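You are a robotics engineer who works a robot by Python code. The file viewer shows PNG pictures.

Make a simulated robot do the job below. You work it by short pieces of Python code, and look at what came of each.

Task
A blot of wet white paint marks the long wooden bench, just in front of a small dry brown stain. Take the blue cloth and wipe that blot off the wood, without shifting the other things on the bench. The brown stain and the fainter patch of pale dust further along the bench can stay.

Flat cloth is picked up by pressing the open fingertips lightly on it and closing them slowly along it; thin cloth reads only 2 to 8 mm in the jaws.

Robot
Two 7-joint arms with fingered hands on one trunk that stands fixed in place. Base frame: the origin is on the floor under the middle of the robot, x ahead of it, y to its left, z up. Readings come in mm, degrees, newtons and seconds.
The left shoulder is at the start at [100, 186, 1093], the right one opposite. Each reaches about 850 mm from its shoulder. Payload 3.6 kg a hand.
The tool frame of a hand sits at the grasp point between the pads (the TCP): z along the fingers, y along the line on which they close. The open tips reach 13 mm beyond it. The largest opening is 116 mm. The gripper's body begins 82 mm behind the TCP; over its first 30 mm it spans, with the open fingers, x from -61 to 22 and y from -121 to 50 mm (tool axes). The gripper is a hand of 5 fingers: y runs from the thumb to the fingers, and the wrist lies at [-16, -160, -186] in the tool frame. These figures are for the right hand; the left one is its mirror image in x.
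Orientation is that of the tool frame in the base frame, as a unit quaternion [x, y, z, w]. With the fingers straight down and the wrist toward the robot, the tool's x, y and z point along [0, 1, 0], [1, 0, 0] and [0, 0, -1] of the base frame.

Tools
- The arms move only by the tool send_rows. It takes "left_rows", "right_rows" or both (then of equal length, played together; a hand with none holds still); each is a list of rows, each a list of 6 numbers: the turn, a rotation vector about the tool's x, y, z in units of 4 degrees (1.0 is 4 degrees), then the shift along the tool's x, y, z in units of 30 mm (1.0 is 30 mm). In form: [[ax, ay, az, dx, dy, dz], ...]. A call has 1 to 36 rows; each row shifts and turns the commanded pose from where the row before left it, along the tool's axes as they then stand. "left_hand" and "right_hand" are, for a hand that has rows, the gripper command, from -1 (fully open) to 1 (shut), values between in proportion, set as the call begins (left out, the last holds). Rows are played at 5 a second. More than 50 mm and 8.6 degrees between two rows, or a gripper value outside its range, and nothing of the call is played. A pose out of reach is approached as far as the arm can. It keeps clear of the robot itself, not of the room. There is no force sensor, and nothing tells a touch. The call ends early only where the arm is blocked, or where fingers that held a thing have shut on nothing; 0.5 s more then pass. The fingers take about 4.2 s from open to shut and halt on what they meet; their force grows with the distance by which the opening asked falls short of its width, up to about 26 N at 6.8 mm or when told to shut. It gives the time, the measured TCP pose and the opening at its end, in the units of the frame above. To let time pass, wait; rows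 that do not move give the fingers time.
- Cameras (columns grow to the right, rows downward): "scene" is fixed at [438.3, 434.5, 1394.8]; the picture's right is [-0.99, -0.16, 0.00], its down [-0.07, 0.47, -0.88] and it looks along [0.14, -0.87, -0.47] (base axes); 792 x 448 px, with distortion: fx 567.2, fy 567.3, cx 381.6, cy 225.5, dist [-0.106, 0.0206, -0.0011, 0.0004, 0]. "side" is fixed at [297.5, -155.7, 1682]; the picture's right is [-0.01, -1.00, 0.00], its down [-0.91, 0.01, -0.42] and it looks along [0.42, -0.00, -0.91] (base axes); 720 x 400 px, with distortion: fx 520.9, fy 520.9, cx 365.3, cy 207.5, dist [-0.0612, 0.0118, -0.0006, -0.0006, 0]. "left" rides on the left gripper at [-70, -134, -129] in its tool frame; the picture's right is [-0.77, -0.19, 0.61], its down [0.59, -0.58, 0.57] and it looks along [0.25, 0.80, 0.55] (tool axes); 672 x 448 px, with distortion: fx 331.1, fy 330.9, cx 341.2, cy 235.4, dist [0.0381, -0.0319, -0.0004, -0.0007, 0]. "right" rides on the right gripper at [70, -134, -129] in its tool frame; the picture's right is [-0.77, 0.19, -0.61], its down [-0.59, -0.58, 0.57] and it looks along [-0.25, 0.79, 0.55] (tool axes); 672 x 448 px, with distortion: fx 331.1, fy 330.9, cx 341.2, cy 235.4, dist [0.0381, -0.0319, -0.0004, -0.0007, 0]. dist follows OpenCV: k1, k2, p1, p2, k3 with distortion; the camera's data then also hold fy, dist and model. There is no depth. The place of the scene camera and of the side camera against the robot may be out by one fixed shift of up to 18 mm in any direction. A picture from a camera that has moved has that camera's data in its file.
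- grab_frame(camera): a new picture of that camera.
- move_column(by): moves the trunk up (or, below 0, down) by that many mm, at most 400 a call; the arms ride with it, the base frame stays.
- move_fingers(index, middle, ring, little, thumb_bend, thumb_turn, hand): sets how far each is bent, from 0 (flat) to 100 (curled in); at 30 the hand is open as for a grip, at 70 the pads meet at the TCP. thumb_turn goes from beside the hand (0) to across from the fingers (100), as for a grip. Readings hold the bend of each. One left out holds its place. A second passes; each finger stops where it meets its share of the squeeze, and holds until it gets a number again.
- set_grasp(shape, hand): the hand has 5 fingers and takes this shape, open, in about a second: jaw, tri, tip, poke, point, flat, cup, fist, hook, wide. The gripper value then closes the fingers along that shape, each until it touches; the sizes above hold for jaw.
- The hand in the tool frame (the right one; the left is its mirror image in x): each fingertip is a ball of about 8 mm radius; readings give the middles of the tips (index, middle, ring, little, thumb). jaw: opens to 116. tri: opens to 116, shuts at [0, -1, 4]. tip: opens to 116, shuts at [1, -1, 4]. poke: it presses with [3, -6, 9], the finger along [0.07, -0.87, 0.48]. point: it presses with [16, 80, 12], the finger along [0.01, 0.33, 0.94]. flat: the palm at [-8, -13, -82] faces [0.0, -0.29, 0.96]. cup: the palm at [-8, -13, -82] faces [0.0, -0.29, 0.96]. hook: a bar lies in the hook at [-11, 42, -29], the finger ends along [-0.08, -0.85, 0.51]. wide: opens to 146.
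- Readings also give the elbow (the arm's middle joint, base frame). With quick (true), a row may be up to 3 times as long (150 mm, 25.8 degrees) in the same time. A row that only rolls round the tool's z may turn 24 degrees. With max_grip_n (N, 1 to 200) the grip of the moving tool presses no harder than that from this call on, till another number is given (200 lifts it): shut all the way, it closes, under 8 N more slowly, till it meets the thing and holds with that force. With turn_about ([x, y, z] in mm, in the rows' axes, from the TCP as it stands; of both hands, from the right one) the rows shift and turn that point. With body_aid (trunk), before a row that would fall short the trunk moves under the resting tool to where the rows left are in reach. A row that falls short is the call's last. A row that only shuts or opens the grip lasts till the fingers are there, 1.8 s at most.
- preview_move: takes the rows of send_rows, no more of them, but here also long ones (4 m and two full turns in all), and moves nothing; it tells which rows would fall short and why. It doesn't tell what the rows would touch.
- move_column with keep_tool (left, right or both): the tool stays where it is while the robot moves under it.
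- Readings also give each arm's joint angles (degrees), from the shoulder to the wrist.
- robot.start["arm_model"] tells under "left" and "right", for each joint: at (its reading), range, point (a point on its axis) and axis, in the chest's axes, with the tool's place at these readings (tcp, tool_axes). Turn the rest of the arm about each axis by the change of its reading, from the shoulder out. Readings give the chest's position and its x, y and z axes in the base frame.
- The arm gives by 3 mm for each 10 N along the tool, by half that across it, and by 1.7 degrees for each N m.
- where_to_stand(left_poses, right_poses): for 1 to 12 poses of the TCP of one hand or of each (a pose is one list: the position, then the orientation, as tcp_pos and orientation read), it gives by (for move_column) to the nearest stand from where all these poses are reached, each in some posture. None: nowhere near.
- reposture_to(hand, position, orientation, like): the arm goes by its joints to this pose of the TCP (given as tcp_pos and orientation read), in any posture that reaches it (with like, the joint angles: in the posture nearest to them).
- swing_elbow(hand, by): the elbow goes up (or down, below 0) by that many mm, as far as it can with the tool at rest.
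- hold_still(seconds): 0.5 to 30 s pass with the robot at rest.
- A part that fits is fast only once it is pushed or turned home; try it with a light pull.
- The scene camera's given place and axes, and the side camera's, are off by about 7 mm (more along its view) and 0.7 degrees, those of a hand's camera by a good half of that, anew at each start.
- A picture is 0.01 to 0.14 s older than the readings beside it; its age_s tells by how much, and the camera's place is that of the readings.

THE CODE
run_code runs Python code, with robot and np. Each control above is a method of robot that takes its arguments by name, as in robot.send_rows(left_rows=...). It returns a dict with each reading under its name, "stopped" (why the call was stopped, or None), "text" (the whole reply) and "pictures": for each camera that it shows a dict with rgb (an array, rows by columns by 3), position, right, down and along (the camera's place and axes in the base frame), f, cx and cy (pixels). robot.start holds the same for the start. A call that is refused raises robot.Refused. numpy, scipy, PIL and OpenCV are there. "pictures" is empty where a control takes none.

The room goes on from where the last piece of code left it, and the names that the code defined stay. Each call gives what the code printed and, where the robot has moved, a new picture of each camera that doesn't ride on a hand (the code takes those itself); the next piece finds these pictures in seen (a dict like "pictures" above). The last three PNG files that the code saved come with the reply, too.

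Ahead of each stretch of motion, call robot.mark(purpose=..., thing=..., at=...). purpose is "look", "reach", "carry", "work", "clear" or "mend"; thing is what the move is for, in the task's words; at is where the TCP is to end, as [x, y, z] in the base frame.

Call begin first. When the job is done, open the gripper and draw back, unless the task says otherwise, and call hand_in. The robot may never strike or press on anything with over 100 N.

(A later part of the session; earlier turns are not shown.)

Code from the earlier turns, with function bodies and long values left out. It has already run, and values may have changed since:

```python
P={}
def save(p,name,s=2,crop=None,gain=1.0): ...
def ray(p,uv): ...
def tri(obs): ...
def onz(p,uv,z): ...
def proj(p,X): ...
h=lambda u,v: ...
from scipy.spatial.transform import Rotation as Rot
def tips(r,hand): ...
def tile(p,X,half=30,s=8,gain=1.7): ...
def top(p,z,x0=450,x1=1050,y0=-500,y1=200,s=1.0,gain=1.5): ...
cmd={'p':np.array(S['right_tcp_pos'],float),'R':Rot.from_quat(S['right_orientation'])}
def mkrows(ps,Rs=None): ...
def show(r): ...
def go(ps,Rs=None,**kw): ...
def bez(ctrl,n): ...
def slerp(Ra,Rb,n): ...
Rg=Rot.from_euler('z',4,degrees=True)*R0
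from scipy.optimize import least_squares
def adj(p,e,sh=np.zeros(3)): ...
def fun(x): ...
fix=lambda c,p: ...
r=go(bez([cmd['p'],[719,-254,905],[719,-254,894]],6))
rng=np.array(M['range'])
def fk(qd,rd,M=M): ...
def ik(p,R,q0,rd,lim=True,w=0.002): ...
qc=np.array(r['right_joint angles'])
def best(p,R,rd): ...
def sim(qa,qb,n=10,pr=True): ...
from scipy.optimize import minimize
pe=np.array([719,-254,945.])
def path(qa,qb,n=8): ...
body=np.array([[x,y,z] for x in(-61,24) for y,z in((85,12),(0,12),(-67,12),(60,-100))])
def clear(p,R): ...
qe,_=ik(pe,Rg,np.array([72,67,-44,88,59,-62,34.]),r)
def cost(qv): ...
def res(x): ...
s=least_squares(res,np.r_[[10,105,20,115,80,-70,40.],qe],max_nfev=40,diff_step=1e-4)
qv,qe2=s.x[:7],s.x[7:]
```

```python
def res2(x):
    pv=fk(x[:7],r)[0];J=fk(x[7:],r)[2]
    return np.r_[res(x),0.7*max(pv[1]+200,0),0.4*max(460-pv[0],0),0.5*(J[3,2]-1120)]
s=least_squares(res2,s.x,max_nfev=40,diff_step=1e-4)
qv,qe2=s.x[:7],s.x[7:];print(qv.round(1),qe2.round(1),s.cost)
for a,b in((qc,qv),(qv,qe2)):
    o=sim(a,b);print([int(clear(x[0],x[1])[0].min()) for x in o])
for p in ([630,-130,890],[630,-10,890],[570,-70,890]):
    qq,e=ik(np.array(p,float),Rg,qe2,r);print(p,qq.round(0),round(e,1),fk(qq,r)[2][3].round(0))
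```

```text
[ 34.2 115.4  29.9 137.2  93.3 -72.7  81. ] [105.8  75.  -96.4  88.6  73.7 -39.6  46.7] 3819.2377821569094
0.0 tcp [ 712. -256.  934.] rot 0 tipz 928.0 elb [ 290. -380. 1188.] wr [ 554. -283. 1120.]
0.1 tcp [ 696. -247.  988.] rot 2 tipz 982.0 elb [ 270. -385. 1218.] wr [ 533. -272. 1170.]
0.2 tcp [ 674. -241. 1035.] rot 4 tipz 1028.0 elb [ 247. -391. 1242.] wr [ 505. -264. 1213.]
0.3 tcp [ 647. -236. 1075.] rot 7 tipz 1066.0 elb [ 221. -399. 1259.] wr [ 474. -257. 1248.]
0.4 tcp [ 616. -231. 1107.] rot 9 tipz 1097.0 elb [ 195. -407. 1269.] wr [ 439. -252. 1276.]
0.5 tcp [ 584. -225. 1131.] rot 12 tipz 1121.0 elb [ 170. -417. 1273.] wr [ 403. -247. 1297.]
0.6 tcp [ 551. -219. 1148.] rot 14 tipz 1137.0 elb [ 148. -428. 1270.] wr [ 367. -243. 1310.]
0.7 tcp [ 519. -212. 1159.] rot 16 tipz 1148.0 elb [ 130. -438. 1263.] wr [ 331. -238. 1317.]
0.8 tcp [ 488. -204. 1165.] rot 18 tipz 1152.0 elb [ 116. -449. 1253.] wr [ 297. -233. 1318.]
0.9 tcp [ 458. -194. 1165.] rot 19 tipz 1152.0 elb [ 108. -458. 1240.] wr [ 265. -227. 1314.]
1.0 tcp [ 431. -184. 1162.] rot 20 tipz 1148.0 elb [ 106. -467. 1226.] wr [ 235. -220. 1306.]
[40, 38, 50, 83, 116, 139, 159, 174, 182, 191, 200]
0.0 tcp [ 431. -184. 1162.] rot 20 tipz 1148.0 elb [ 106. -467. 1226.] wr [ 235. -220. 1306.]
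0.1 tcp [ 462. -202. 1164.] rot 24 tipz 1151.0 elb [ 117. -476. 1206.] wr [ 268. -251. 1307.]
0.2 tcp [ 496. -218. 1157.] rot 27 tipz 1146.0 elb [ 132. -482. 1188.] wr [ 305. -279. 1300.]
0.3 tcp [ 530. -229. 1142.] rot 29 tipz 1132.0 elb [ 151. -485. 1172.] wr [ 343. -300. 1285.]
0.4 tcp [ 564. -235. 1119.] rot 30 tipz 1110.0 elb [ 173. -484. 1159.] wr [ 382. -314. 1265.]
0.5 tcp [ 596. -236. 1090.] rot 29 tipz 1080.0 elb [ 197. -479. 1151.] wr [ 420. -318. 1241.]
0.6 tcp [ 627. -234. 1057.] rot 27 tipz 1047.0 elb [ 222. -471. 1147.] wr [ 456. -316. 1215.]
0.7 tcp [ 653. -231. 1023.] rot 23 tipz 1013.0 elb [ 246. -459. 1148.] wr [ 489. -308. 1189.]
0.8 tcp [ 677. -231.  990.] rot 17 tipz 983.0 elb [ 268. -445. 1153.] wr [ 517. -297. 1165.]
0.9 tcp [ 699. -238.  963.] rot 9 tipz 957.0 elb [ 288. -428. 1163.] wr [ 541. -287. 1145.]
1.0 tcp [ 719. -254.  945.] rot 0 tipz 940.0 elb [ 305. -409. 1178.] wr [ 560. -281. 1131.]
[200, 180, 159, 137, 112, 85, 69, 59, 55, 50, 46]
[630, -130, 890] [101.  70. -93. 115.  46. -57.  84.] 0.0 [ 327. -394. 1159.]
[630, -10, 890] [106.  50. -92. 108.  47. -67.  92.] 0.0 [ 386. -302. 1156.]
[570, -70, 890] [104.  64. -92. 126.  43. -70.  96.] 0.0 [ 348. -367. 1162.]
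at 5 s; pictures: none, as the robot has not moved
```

```python
for t in (0.15,0.25):
    qv2=qv+(qe2-qv)*t;print(t,qv2.round(1))
    o=sim(qc,qv2);print([int(clear(x[0],x[1])[0].min()) for x in o],[int(clear(x[0],x[1])[0][0]) for x in o])
```

```text
0.15 [ 44.9 109.3  10.9 130.   90.4 -67.7  75.9]
0.0 tcp [ 712. -256.  934.] rot 0 tipz 928.0 elb [ 290. -380. 1188.] wr [ 554. -283. 1120.]
0.1 tcp [ 699. -265.  992.] rot 3 tipz 985.0 elb [ 267. -387. 1220.] wr [ 533. -283. 1172.]
0.2 tcp [ 679. -274. 1041.] rot 7 tipz 1033.0 elb [ 240. -396. 1244.] wr [ 506. -285. 1216.]
0.3 tcp [ 655. -282. 1082.] rot 10 tipz 1072.0 elb [ 211. -406. 1259.] wr [ 476. -289. 1250.]
0.4 tcp [ 628. -288. 1113.] rot 13 tipz 1102.0 elb [ 183. -417. 1265.] wr [ 444. -292. 1276.]
0.5 tcp [ 600. -289. 1136.] rot 17 tipz 1123.0 elb [ 157. -429. 1264.] wr [ 412. -295. 1294.]
0.6 tcp [ 573. -285. 1150.] rot 20 tipz 1138.0 elb [ 137. -442. 1256.] wr [ 382. -296. 1305.]
0.7 tcp [ 548. -275. 1158.] rot 22 tipz 1146.0 elb [ 123. -454. 1243.] wr [ 354. -294. 1310.]
0.8 tcp [ 524. -258. 1162.] rot 24 tipz 1150.0 elb [ 116. -465. 1228.] wr [ 330. -288. 1311.]
0.9 tcp [ 501. -236. 1163.] rot 25 tipz 1151.0 elb [ 116. -474. 1211.] wr [ 307. -279. 1308.]
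1.0 tcp [ 479. -210. 1161.] rot 25 tipz 1150.0 elb [ 124. -480. 1197.] wr [ 286. -266. 1305.]
[40, 26, 40, 76, 88, 91, 105, 127, 153, 162, 169] [130, 120, 112, 101, 88, 91, 105, 127, 153, 183, 218]
0.25 [ 52.1 105.3  -1.7 125.1  88.4 -64.4  72.5]
0.0 tcp [ 712. -256.  934.] rot 0 tipz 928.0 elb [ 290. -380. 1188.] wr [ 554. -283. 1120.]
0.1 tcp [ 701. -276.  994.] rot 4 tipz 987.0 elb [ 265. -388. 1221.] wr [ 533. -290. 1173.]
0.2 tcp [ 682. -296. 1045.] rot 9 tipz 1036.0 elb [ 235. -399. 1245.] wr [ 506. -300. 1217.]
0.3 tcp [ 658. -314. 1086.] rot 13 tipz 1075.0 elb [ 204. -411. 1259.] wr [ 476. -310. 1251.]
0.4 tcp [ 632. -327. 1116.] rot 16 tipz 1103.0 elb [ 175. -424. 1262.] wr [ 445. -320. 1275.]
0.5 tcp [ 607. -332. 1135.] rot 20 tipz 1122.0 elb [ 150. -437. 1257.] wr [ 416. -328. 1290.]
0.6 tcp [ 584. -329. 1146.] rot 23 tipz 1133.0 elb [ 131. -451. 1245.] wr [ 390. -332. 1297.]
0.7 tcp [ 564. -316. 1150.] rot 25 tipz 1138.0 elb [ 121. -463. 1229.] wr [ 368. -331. 1299.]
0.8 tcp [ 546. -293. 1151.] rot 27 tipz 1139.0 elb [ 119. -474. 1210.] wr [ 351. -324. 1298.]
0.9 tcp [ 530. -262. 1151.] rot 28 tipz 1140.0 elb [ 126. -481. 1193.] wr [ 337. -310. 1295.]
1.0 tcp [ 513. -224. 1150.] rot 28 tipz 1140.0 elb [ 141. -484. 1179.] wr [ 324. -290. 1293.]
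[40, 18, 44, 68, 47, 49, 63, 82, 108, 141, 148] [130, 108, 90, 68, 47, 49, 63, 82, 108, 144, 188]
at 5 s; pictures: none, as the robot has not moved
```

```python
qv2=qv+(qe2-qv)*0.12
pv,Rv,_=fk(qv2,r)
robot.mark(purpose='mend',thing='arm posture to reach the blue cloth',at=[float(v) for v in pv])
r1=robot.reposture_to(hand='right',position=[float(v) for v in pv],orientation=[float(v) for v in Rot.from_matrix(Rv).as_quat()],like=[float(v) for v in qv2])
r=r1;print(r['text'][r['text'].find('right_tcp_pos'):])
qe3,e=ik(np.array([719,-254,940.]),Rg,qe2,r);print(qe3.round(1),e)
o=sim(np.array(r['right_joint angles']),qe3);print([int(clear(x[0],x[1])[0].min()) for x in o])
```

```text
right_tcp_pos: [468.7, -205.1, 1164.4]
right_orientation: [0.735, 0.652, 0.179, -0.057]
right_gripper_width: 81.4
right_shape: jaw
right_bend: [42.0, 42.0, 42.0, 42.0, 42.0, 99.0]
right_fingertips: [[8.7, 48.0, 5.3], [-9.5, 47.7, 4.5], [-28.2, 50.1, -0.5], [-44.5, 51.7, -16.7], [-0.4, -48.7, 5.2]]
right_joint angles: [36.5, 110.6, 20.7, 131.0, 90.7, -68.7, 77.0]
right_elbow: [119.2, -478.4, 1205.1]
trunk travel left (down, up): [-272.0, 491.0]
chest position: [56.7, 0.2, 1079.7]
chest axes: [[0.9819, 0.0001, -0.1892], [-0.0001, 1.0, 0.0], [0.1892, 0.0, 0.9819]]
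[105.1  74.7 -96.6  88.2  73.2 -38.8  46.9] 1.6487167065157378e-06
0.0 tcp [ 468. -205. 1164.] rot 24 tipz 1152.0 elb [ 118. -476. 1204.] wr [ 274. -256. 1308.]
0.1 tcp [ 497. -221. 1157.] rot 27 tipz 1146.0 elb [ 130. -482. 1187.] wr [ 306. -282. 1300.]
0.2 tcp [ 528. -233. 1143.] rot 29 tipz 1133.0 elb [ 146. -485. 1171.] wr [ 340. -302. 1286.]
0.3 tcp [ 558. -240. 1123.] rot 31 tipz 1113.0 elb [ 165. -485. 1159.] wr [ 374. -316. 1267.]
0.4 tcp [ 588. -242. 1097.] rot 30 tipz 1086.0 elb [ 186. -481. 1149.] wr [ 408. -323. 1245.]
0.5 tcp [ 615. -240. 1068.] rot 29 tipz 1056.0 elb [ 208. -475. 1144.] wr [ 441. -323. 1221.]
0.6 tcp [ 640. -236. 1036.] rot 26 tipz 1026.0 elb [ 230. -466. 1142.] wr [ 472. -317. 1197.]
0.7 tcp [ 663. -233. 1006.] rot 22 tipz 996.0 elb [ 252. -454. 1145.] wr [ 500. -307. 1174.]
0.8 tcp [ 683. -233.  977.] rot 16 tipz 970.0 elb [ 272. -440. 1152.] wr [ 523. -297. 1154.]
0.9 tcp [ 701. -239.  954.] rot 9 tipz 948.0 elb [ 290. -425. 1162.] wr [ 544. -287. 1137.]
1.0 tcp [ 719. -254.  940.] rot 0 tipz 935.0 elb [ 305. -407. 1177.] wr [ 560. -281. 1126.]
[177, 157, 136, 113, 87, 68, 61, 56, 53, 50, 46]
at 8 s; pictures: scene, side
```

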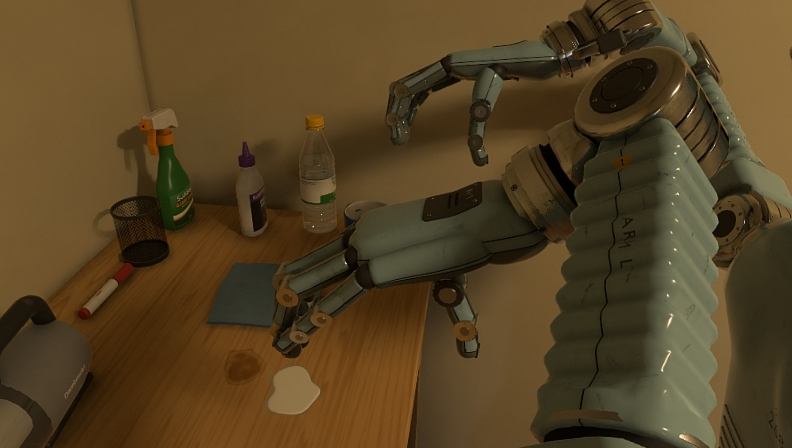

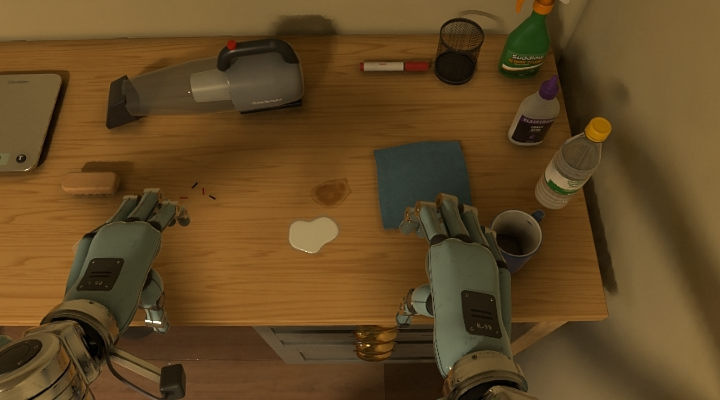

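```python
robot.mark(purpose='reach',thing='blue cloth',at=[719,-254,940])
r=robot.reposture_to(hand='right',position=[719,-254,940],orientation=[float(v) for v in Rg.as_quat()],like=[float(v) for v in qe3])
cmd['p']=np.array([719,-254,940.]);cmd['R']=Rg;show(r)
rows,_,_=mkrows(bez([cmd['p'],[719,-254,886]],6)+bez([[719,-254,886],[719,-254,960],[630,-150,960],[630,-150,888]],10)+bez([[630,-150,888],[630,20,888]],10))
print(robot.preview_move(right_rows=rows)['text'])
```

```text
{'t': 11.6, 'stopped': None, 'right_tcp_pos': [719.1, -253.8, 939.2], 'right_orientation': [0.681, 0.732, 0.001, -0.001], 'right_gripper_width': 81.4, 'right_bend': [42.0, 42.0, 42.0, 42.0, 42.0, 99.0], 'right_fingertips': [[8.7, 48.0, 5.3], [-9.5, 47.7, 4.5], [-28.2, 50.1, -0.5], [-44.5, 51.7, -16.7], [-0.4, -48.7, 5.2]], 'right_elbow': [303.5, -407.2, 1176.1], 'right_joint angles': [105.8, 74.8, -97.3, 88.3, 73.8, -38.6, 46.8], 'chest position': [57.0, -1.0, 1078.8]} cmd [ 719. -254.  940.]
every row is in reach
right fingertips at the last pose, as now bent (base frame): [[677.0, 33.0, 883.0], [678.0, 14.0, 884.0], [682.0, -4.0, 888.0], [684.0, -20.0, 905.0], [581.0, 17.0, 883.0]]
at 12 s; pictures: scene, side
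```

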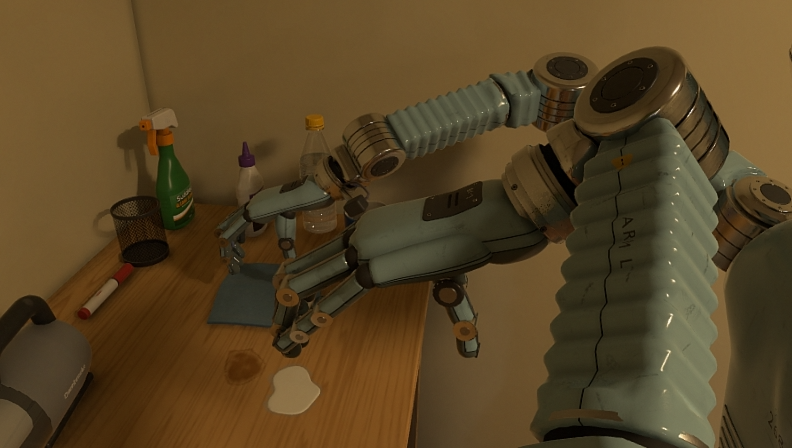

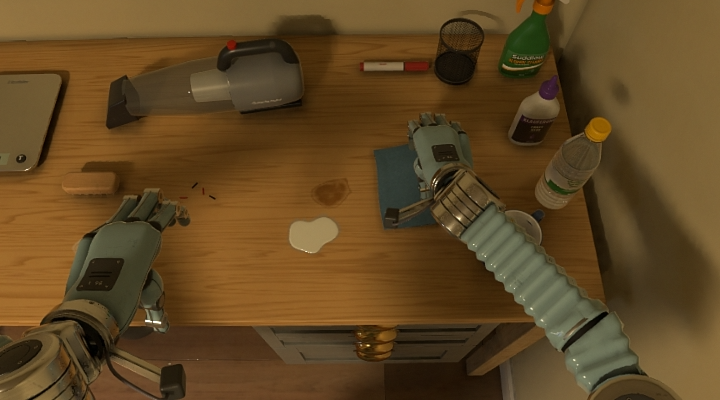

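```python
robot.mark(purpose='reach',thing='blue cloth',at=[719,-254,894])
r=go(bez([cmd['p'],[719,-254,905],[719,-254,894]],6))
def look(cropL=(472,0,672,200),sL=5):
    Q={c:robot.grab_frame(camera=c)['pictures'][c] for c in ['right','left','scene','side']}
    save(Q['right'],'right.png',2,gain=1.5);save(Q['left'],'left.png',sL,crop=cropL,gain=1.7);return Q
P3=look()
```

```text
{'t': 13.1, 'stopped': None, 'right_tcp_pos': [718.4, -253.9, 894.6], 'right_orientation': [0.682, 0.731, 0.001, 0.0], 'right_gripper_width': 81.4, 'right_bend': [42.0, 42.0, 42.0, 42.0, 42.0, 99.0], 'right_fingertips': [[8.7, 48.0, 5.3], [-10.1, 49.1, 3.7], [-28.2, 50.1, -0.5], [-44.5, 51.7, -16.7], [0.2, -49.5, 4.9]], 'right_elbow': [310.2, -405.4, 1158.4], 'right_joint angles': [100.5, 73.4, -97.2, 88.8, 66.1, -35.1, 53.1], 'chest position': [56.8, -0.9, 1078.9]} cmd [ 719. -254.  894.]
at 13 s; pictures: scene, side, right.png, left.png
```

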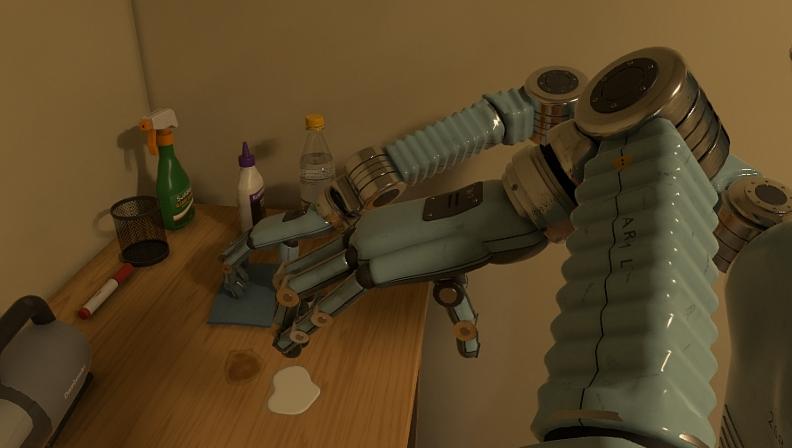

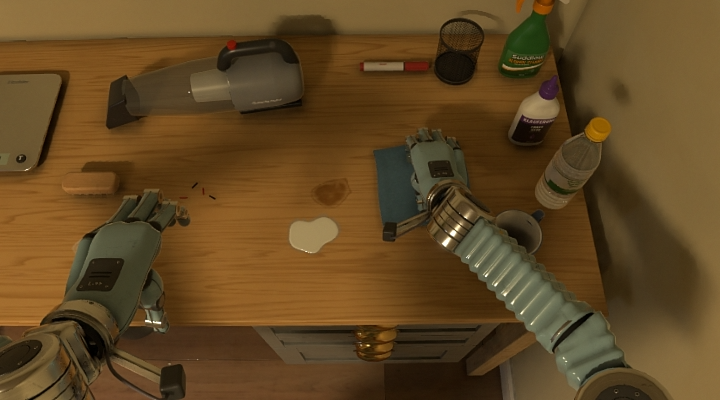

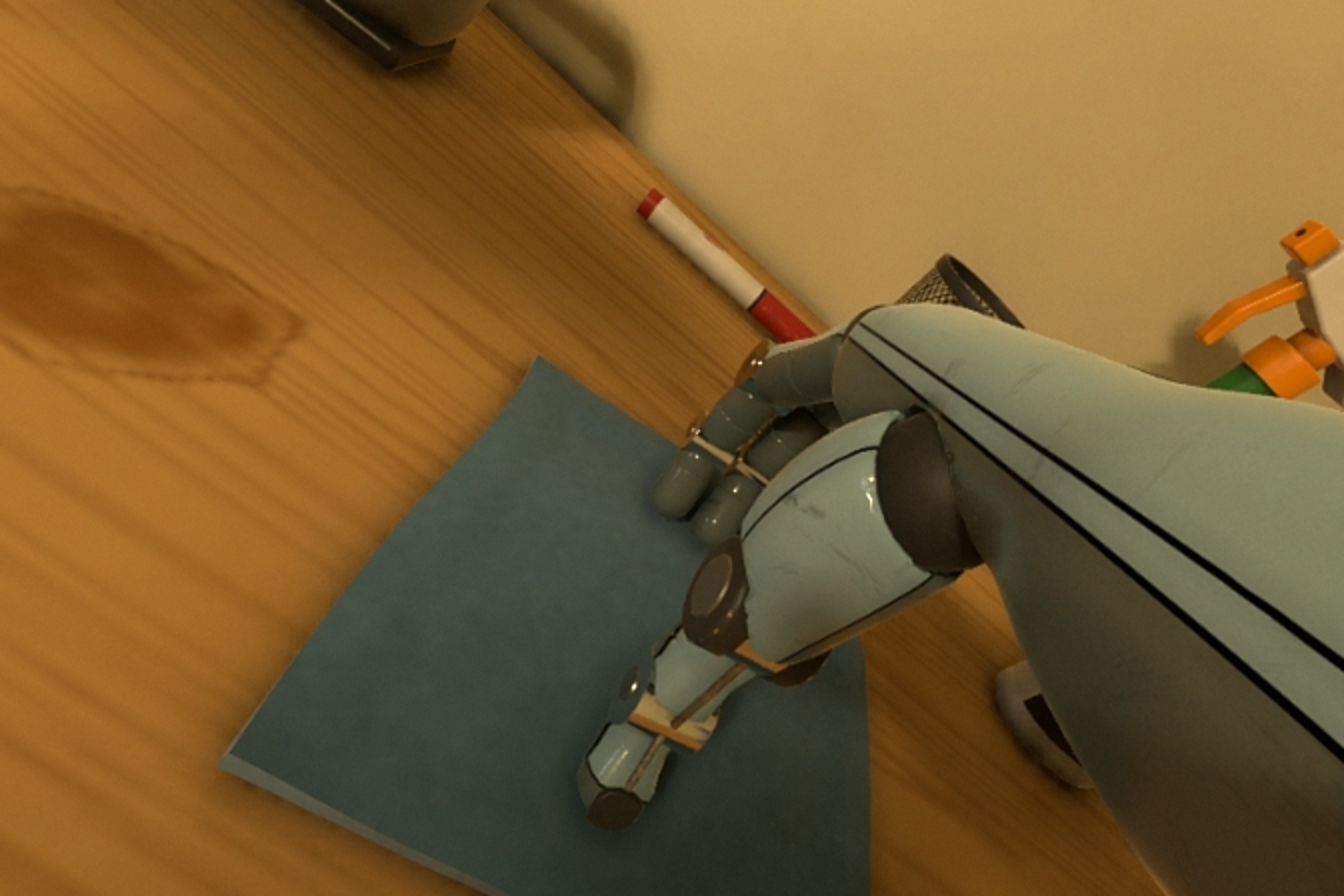

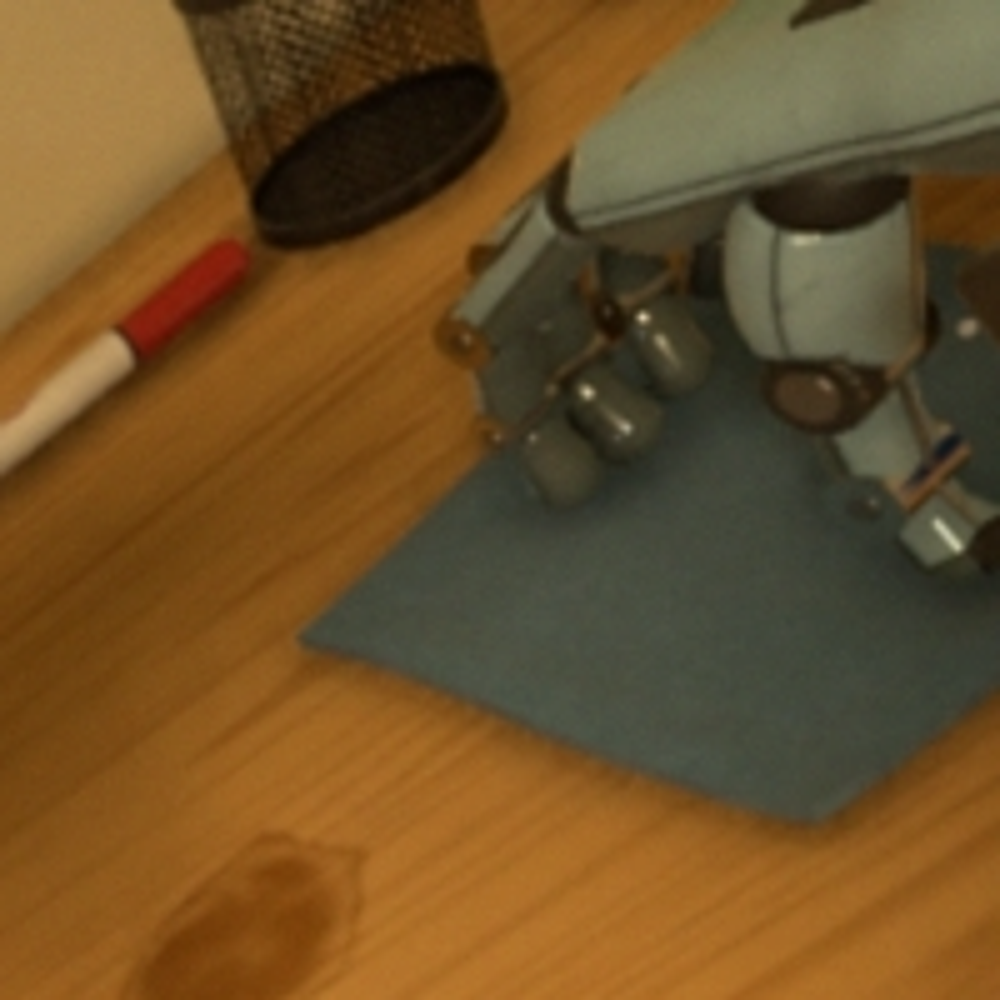

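```python
robot.mark(purpose='reach',thing='blue cloth',at=[719,-254,892.5])
r=go([[719,-254,892.5]]*6,right_hand=0.2)
P4=look()
```

```text
{'t': 14.7, 'stopped': None, 'right_tcp_pos': [718.0, -254.0, 894.4], 'right_orientation': [0.681, 0.732, 0.001, 0.0], 'right_gripper_width': 17.1, 'right_bend': [63.0, 62.0, 65.0, 66.0, 64.0, 100.0], 'right_fingertips': [[8.7, 18.2, 3.3], [-10.9, 18.4, 4.0], [-26.4, 14.9, 0.0], [-44.2, 17.8, -17.9], [-0.4, -16.2, 3.9]], 'right_elbow': [312.8, -407.3, 1158.3], 'right_joint angles': [100.4, 73.4, -97.2, 88.7, 66.1, -35.1, 53.0], 'chest position': [56.8, 1.8, 1079.2]} cmd [ 719.  -254.   892.5]
at 15 s; pictures: scene, side, right.png, left.png
```

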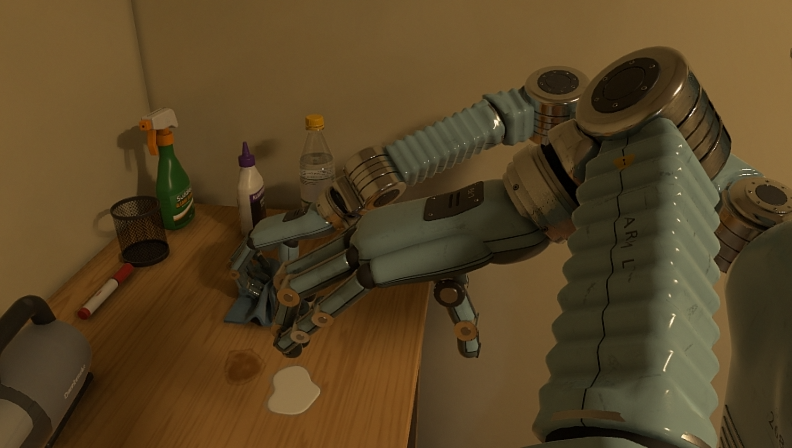

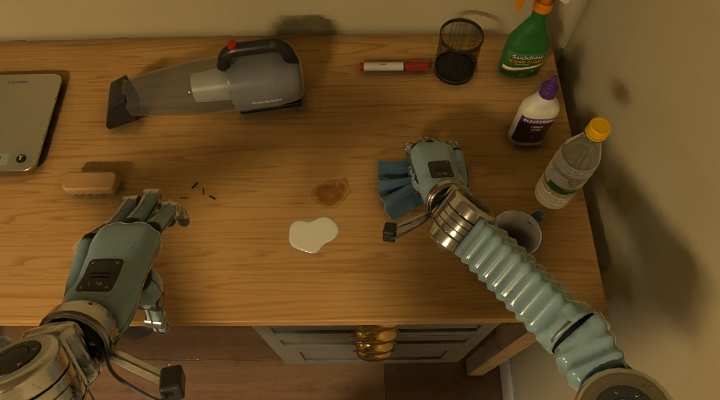

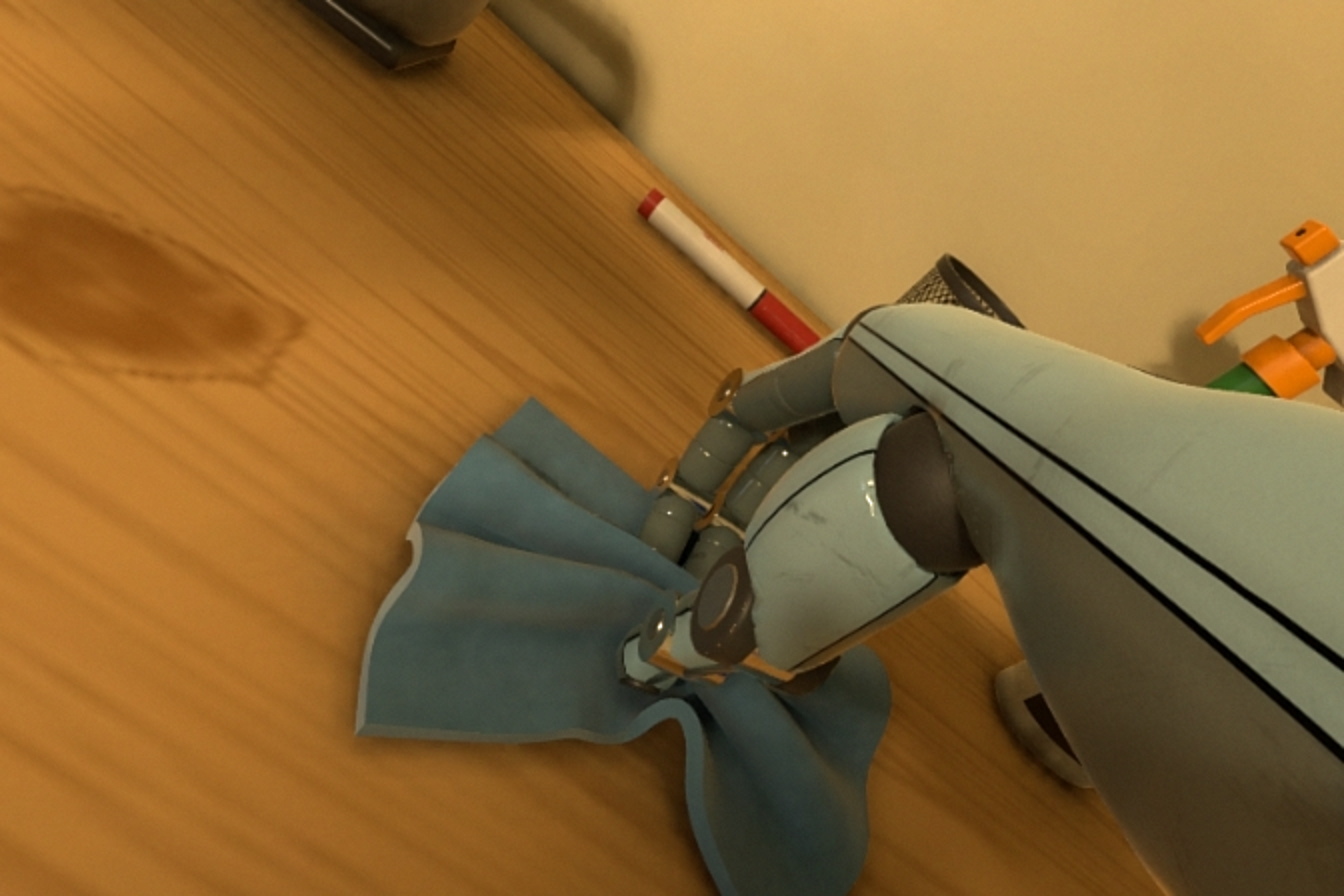

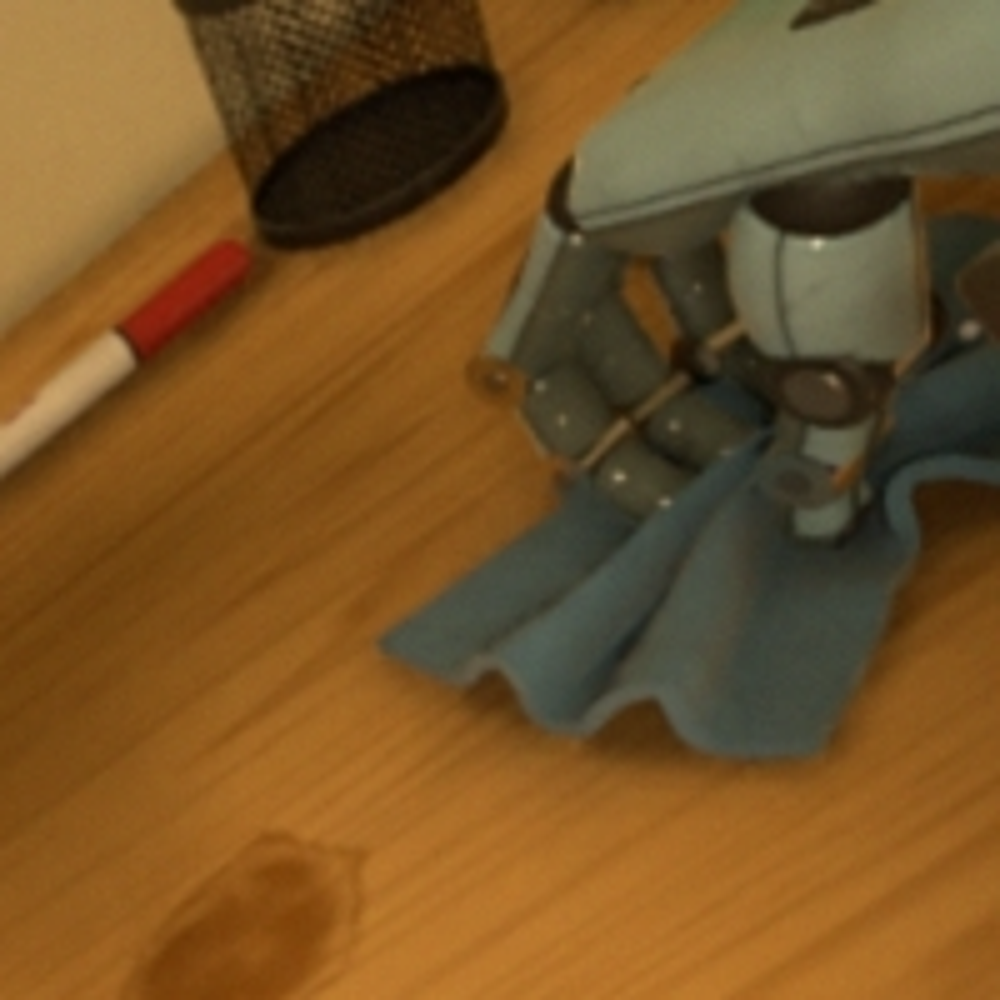

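```python
r=go([[719,-254,892.5]]*3,right_hand=1.0)
P5=look()
```

```text
{'t': 15.8, 'stopped': None, 'right_tcp_pos': [719.1, -253.1, 893.7], 'right_orientation': [0.682, 0.731, 0.002, -0.001], 'right_gripper_width': 11.1, 'right_bend': [67.0, 67.0, 70.0, 70.0, 66.0, 100.0], 'right_fingertips': [[7.9, 12.4, 3.6], [-8.7, 13.7, 4.5], [-27.3, 8.6, 0.2], [-44.6, 11.5, -16.3], [-0.3, -9.4, 1.2]], 'right_elbow': [312.8, -407.3, 1158.3], 'right_joint angles': [100.3, 73.4, -97.2, 88.8, 65.9, -35.0, 53.3], 'chest position': [57.3, 1.8, 1079.1]} cmd [ 719.  -254.   892.5]
at 16 s; pictures: scene, side, right.png, left.png
```

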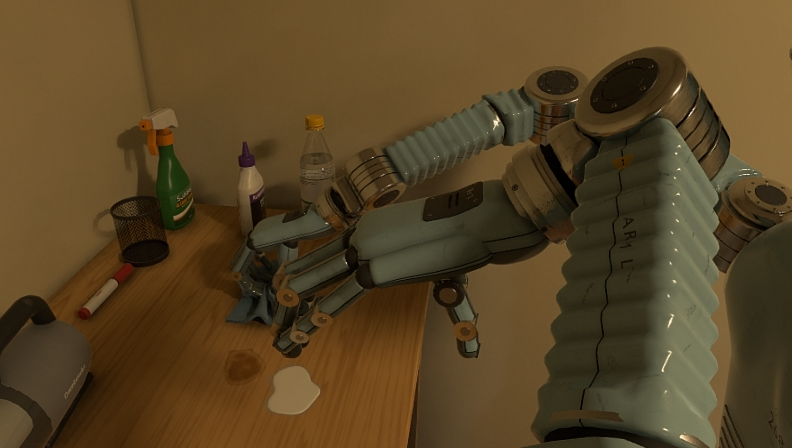

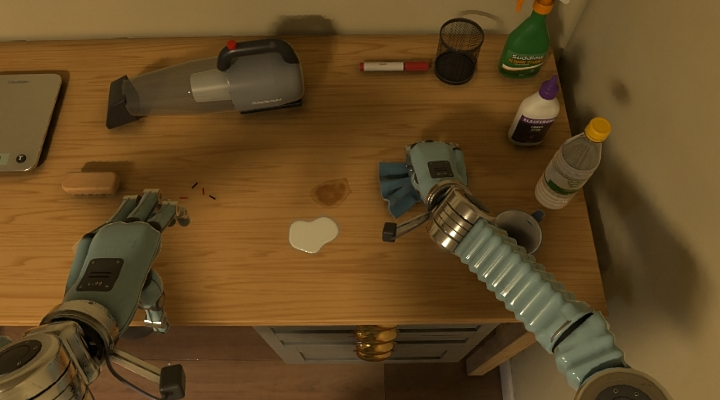

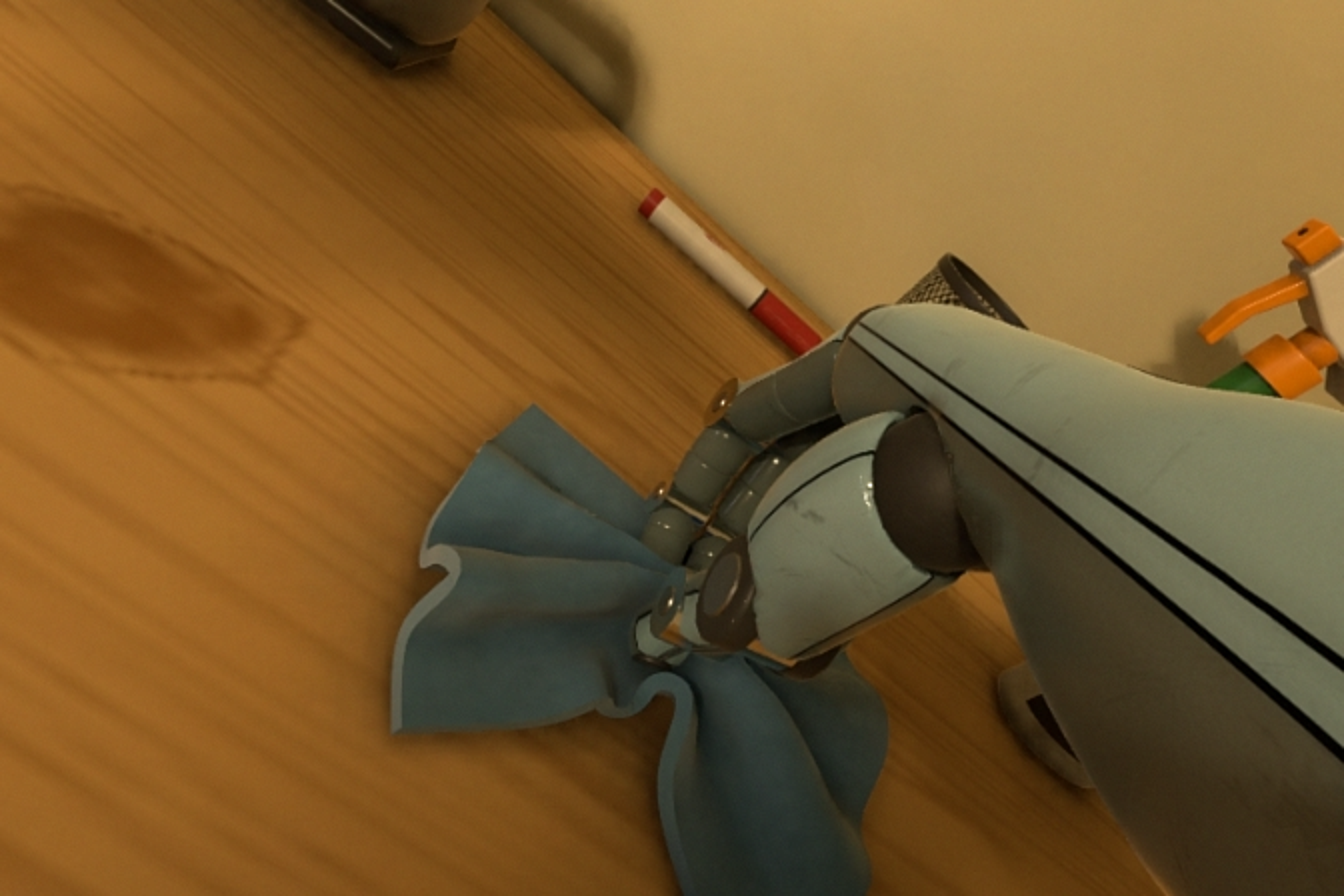

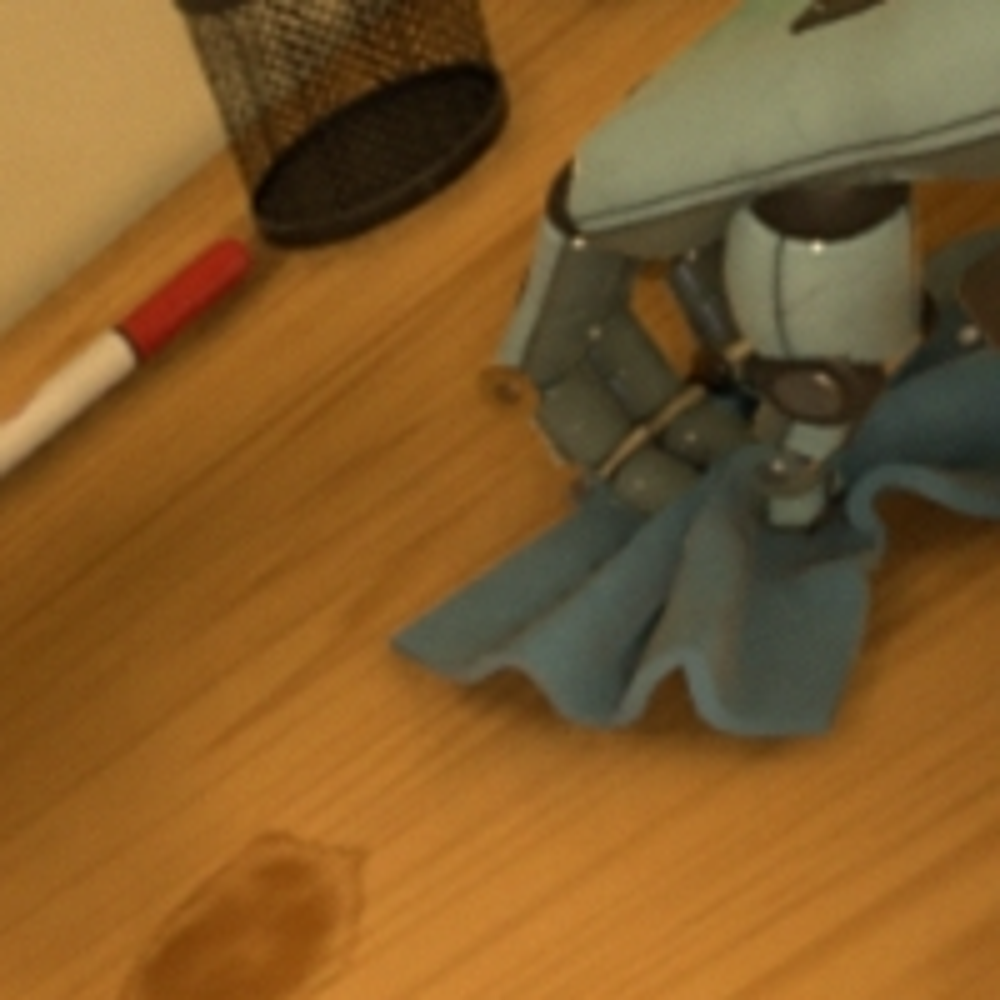

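```python
ZT=878
def topv(c,p,s=3):return top(fix(c,p),ZT,x0=520,x1=760,y0=-220,y1=80,s=s,gain=1.5)
a=topv('side',P['side']).astype(int);m=(a[...,2]>0.6*a[...,0])&(a[...,0]>140)
i,j=np.nonzero(m);print('blot x',760-i.max()/3,760-i.min()/3,'y',80-j.max()/3,80-j.min()/3,m.sum()/9);blot0=m
robot.mark(purpose='carry',thing='blue cloth',at=[645,-150,915])
r=go(bez([cmd['p'],[719,-254,945],[660,-205,935],[645,-150,915]],9))
P6=look((400,0,672,290),4)
```

```text
blot x 593.6666666666666 618.0 y -72.66666666666666 -30.33333333333333 96.11111111111111
{'t': 18.0, 'stopped': None, 'right_tcp_pos': [645.8, -151.9, 914.2], 'right_orientation': [0.682, 0.731, 0.0, 0.0], 'right_gripper_width': 11.0, 'right_bend': [67.0, 67.0, 70.0, 70.0, 66.0, 100.0], 'right_fingertips': [[7.9, 12.4, 3.6], [-8.7, 13.7, 4.5], [-27.4, 8.4, -0.2], [-44.6, 11.5, -16.3], [-0.3, -9.4, 1.2]], 'right_elbow': [315.1, -401.5, 1177.0], 'right_joint angles': [105.4, 72.2, -95.3, 111.4, 51.8, -52.4, 78.0], 'chest position': [57.2, -0.2, 1081.8]} cmd [ 645. -150.  915.]
at 19 s; pictures: scene, side, right.png, left.png
```

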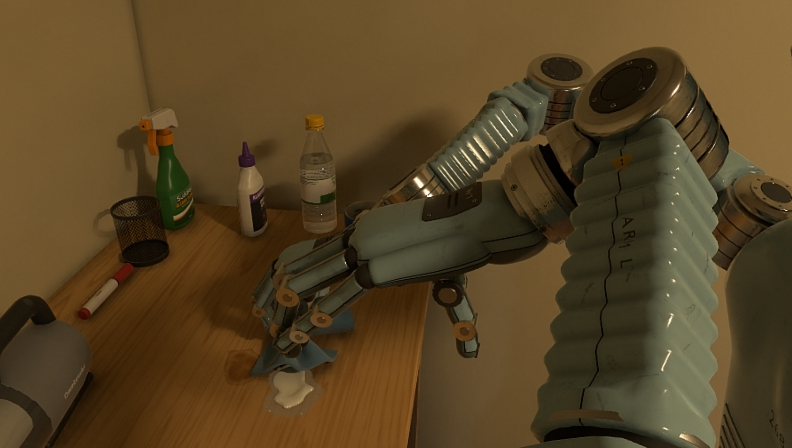

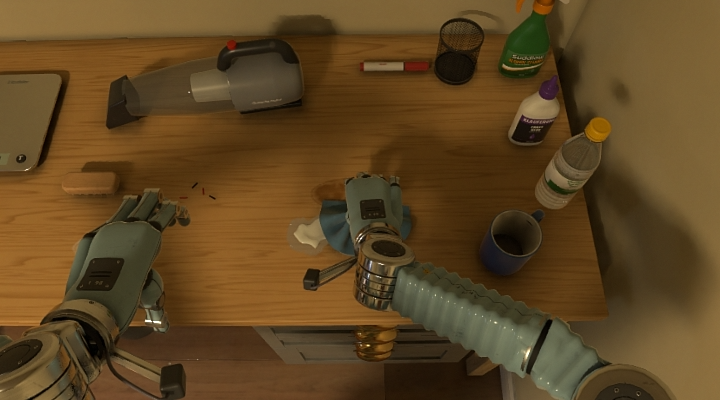

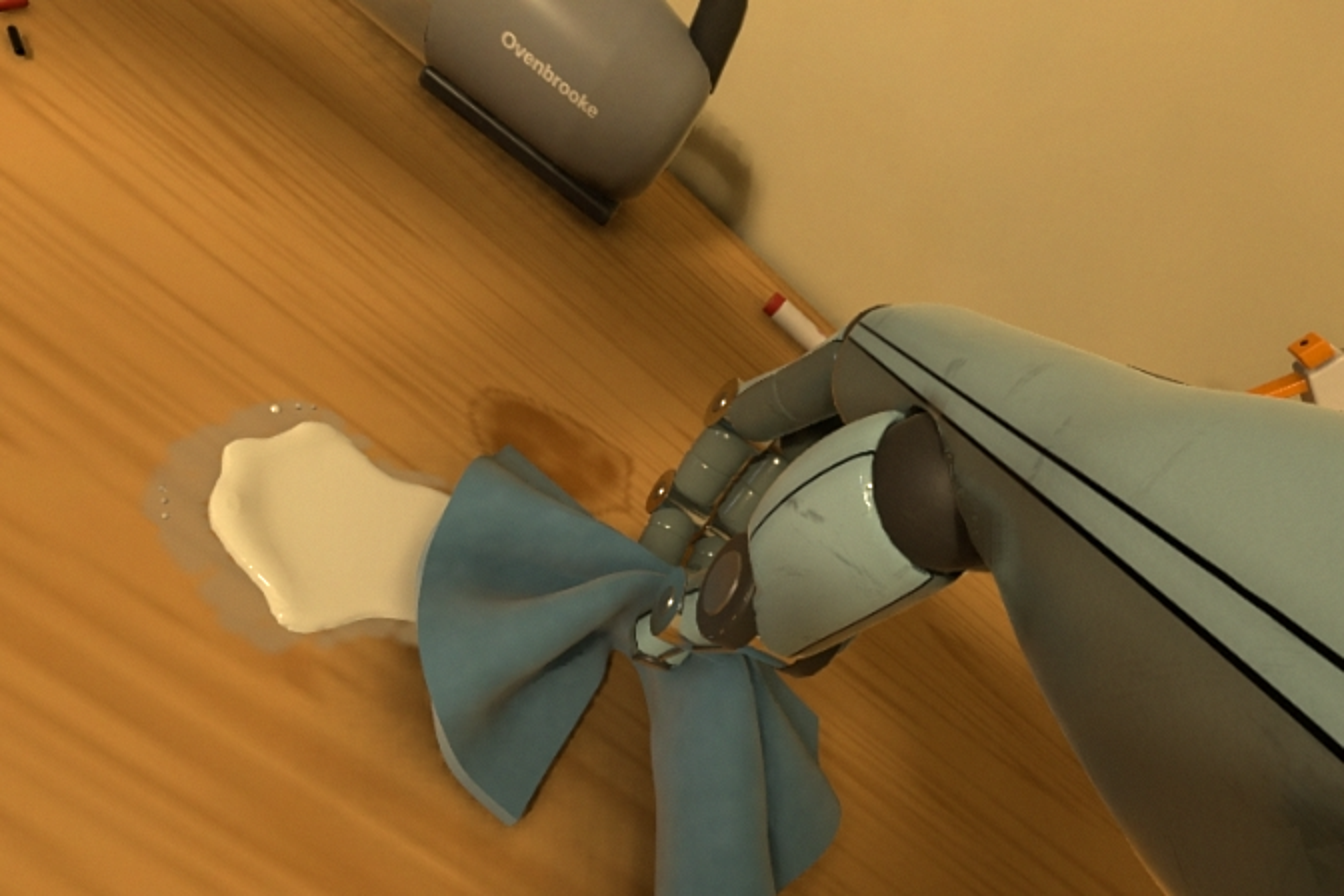

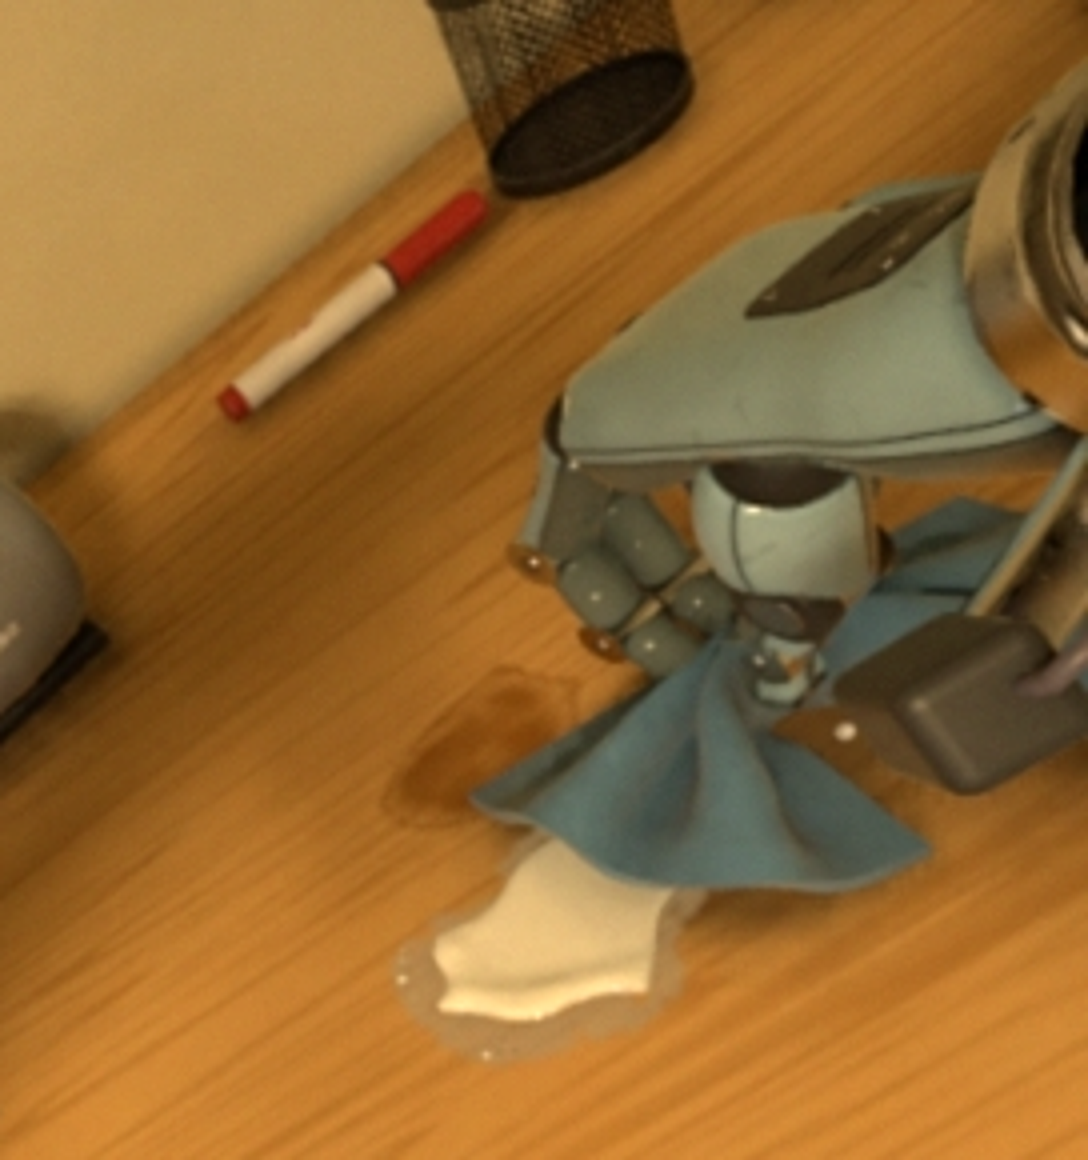

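```python
def line(a,b,step):
    a=np.array(a,float);b=np.array(b,float);n=max(1,int(np.ceil(np.linalg.norm(b-a)/step)))
    return [a+(b-a)*i/n for i in range(1,n+1)]
robot.mark(purpose='work',thing='blot of white paint',at=[632,-20,892.5])
ps=[[643,-147,906],[640,-142,898],[638,-136,894],[637,-128,892.5]]+line([637,-128,892.5],[632,-20,892.5],8)
r=go(ps)
P7=look((340,40,672,330),4)
```

```text
{'t': 22.6, 'stopped': None, 'right_tcp_pos': [632.6, -21.6, 895.5], 'right_orientation': [0.683, 0.73, 0.002, 0.002], 'right_gripper_width': 11.0, 'right_bend': [67.0, 67.0, 70.0, 70.0, 66.0, 100.0], 'right_fingertips': [[7.9, 12.4, 3.6], [-8.7, 13.7, 4.5], [-27.4, 8.4, -0.2], [-44.6, 11.5, -16.3], [-0.4, -8.0, 1.4]], 'right_elbow': [376.7, -309.1, 1164.0], 'right_joint angles': [106.9, 52.1, -93.2, 108.7, 47.7, -65.3, 92.1], 'chest position': [56.1, 0.1, 1080.4]} cmd [632.  -20.  892.5]
at 24 s; pictures: scene, side, right.png, left.png
```

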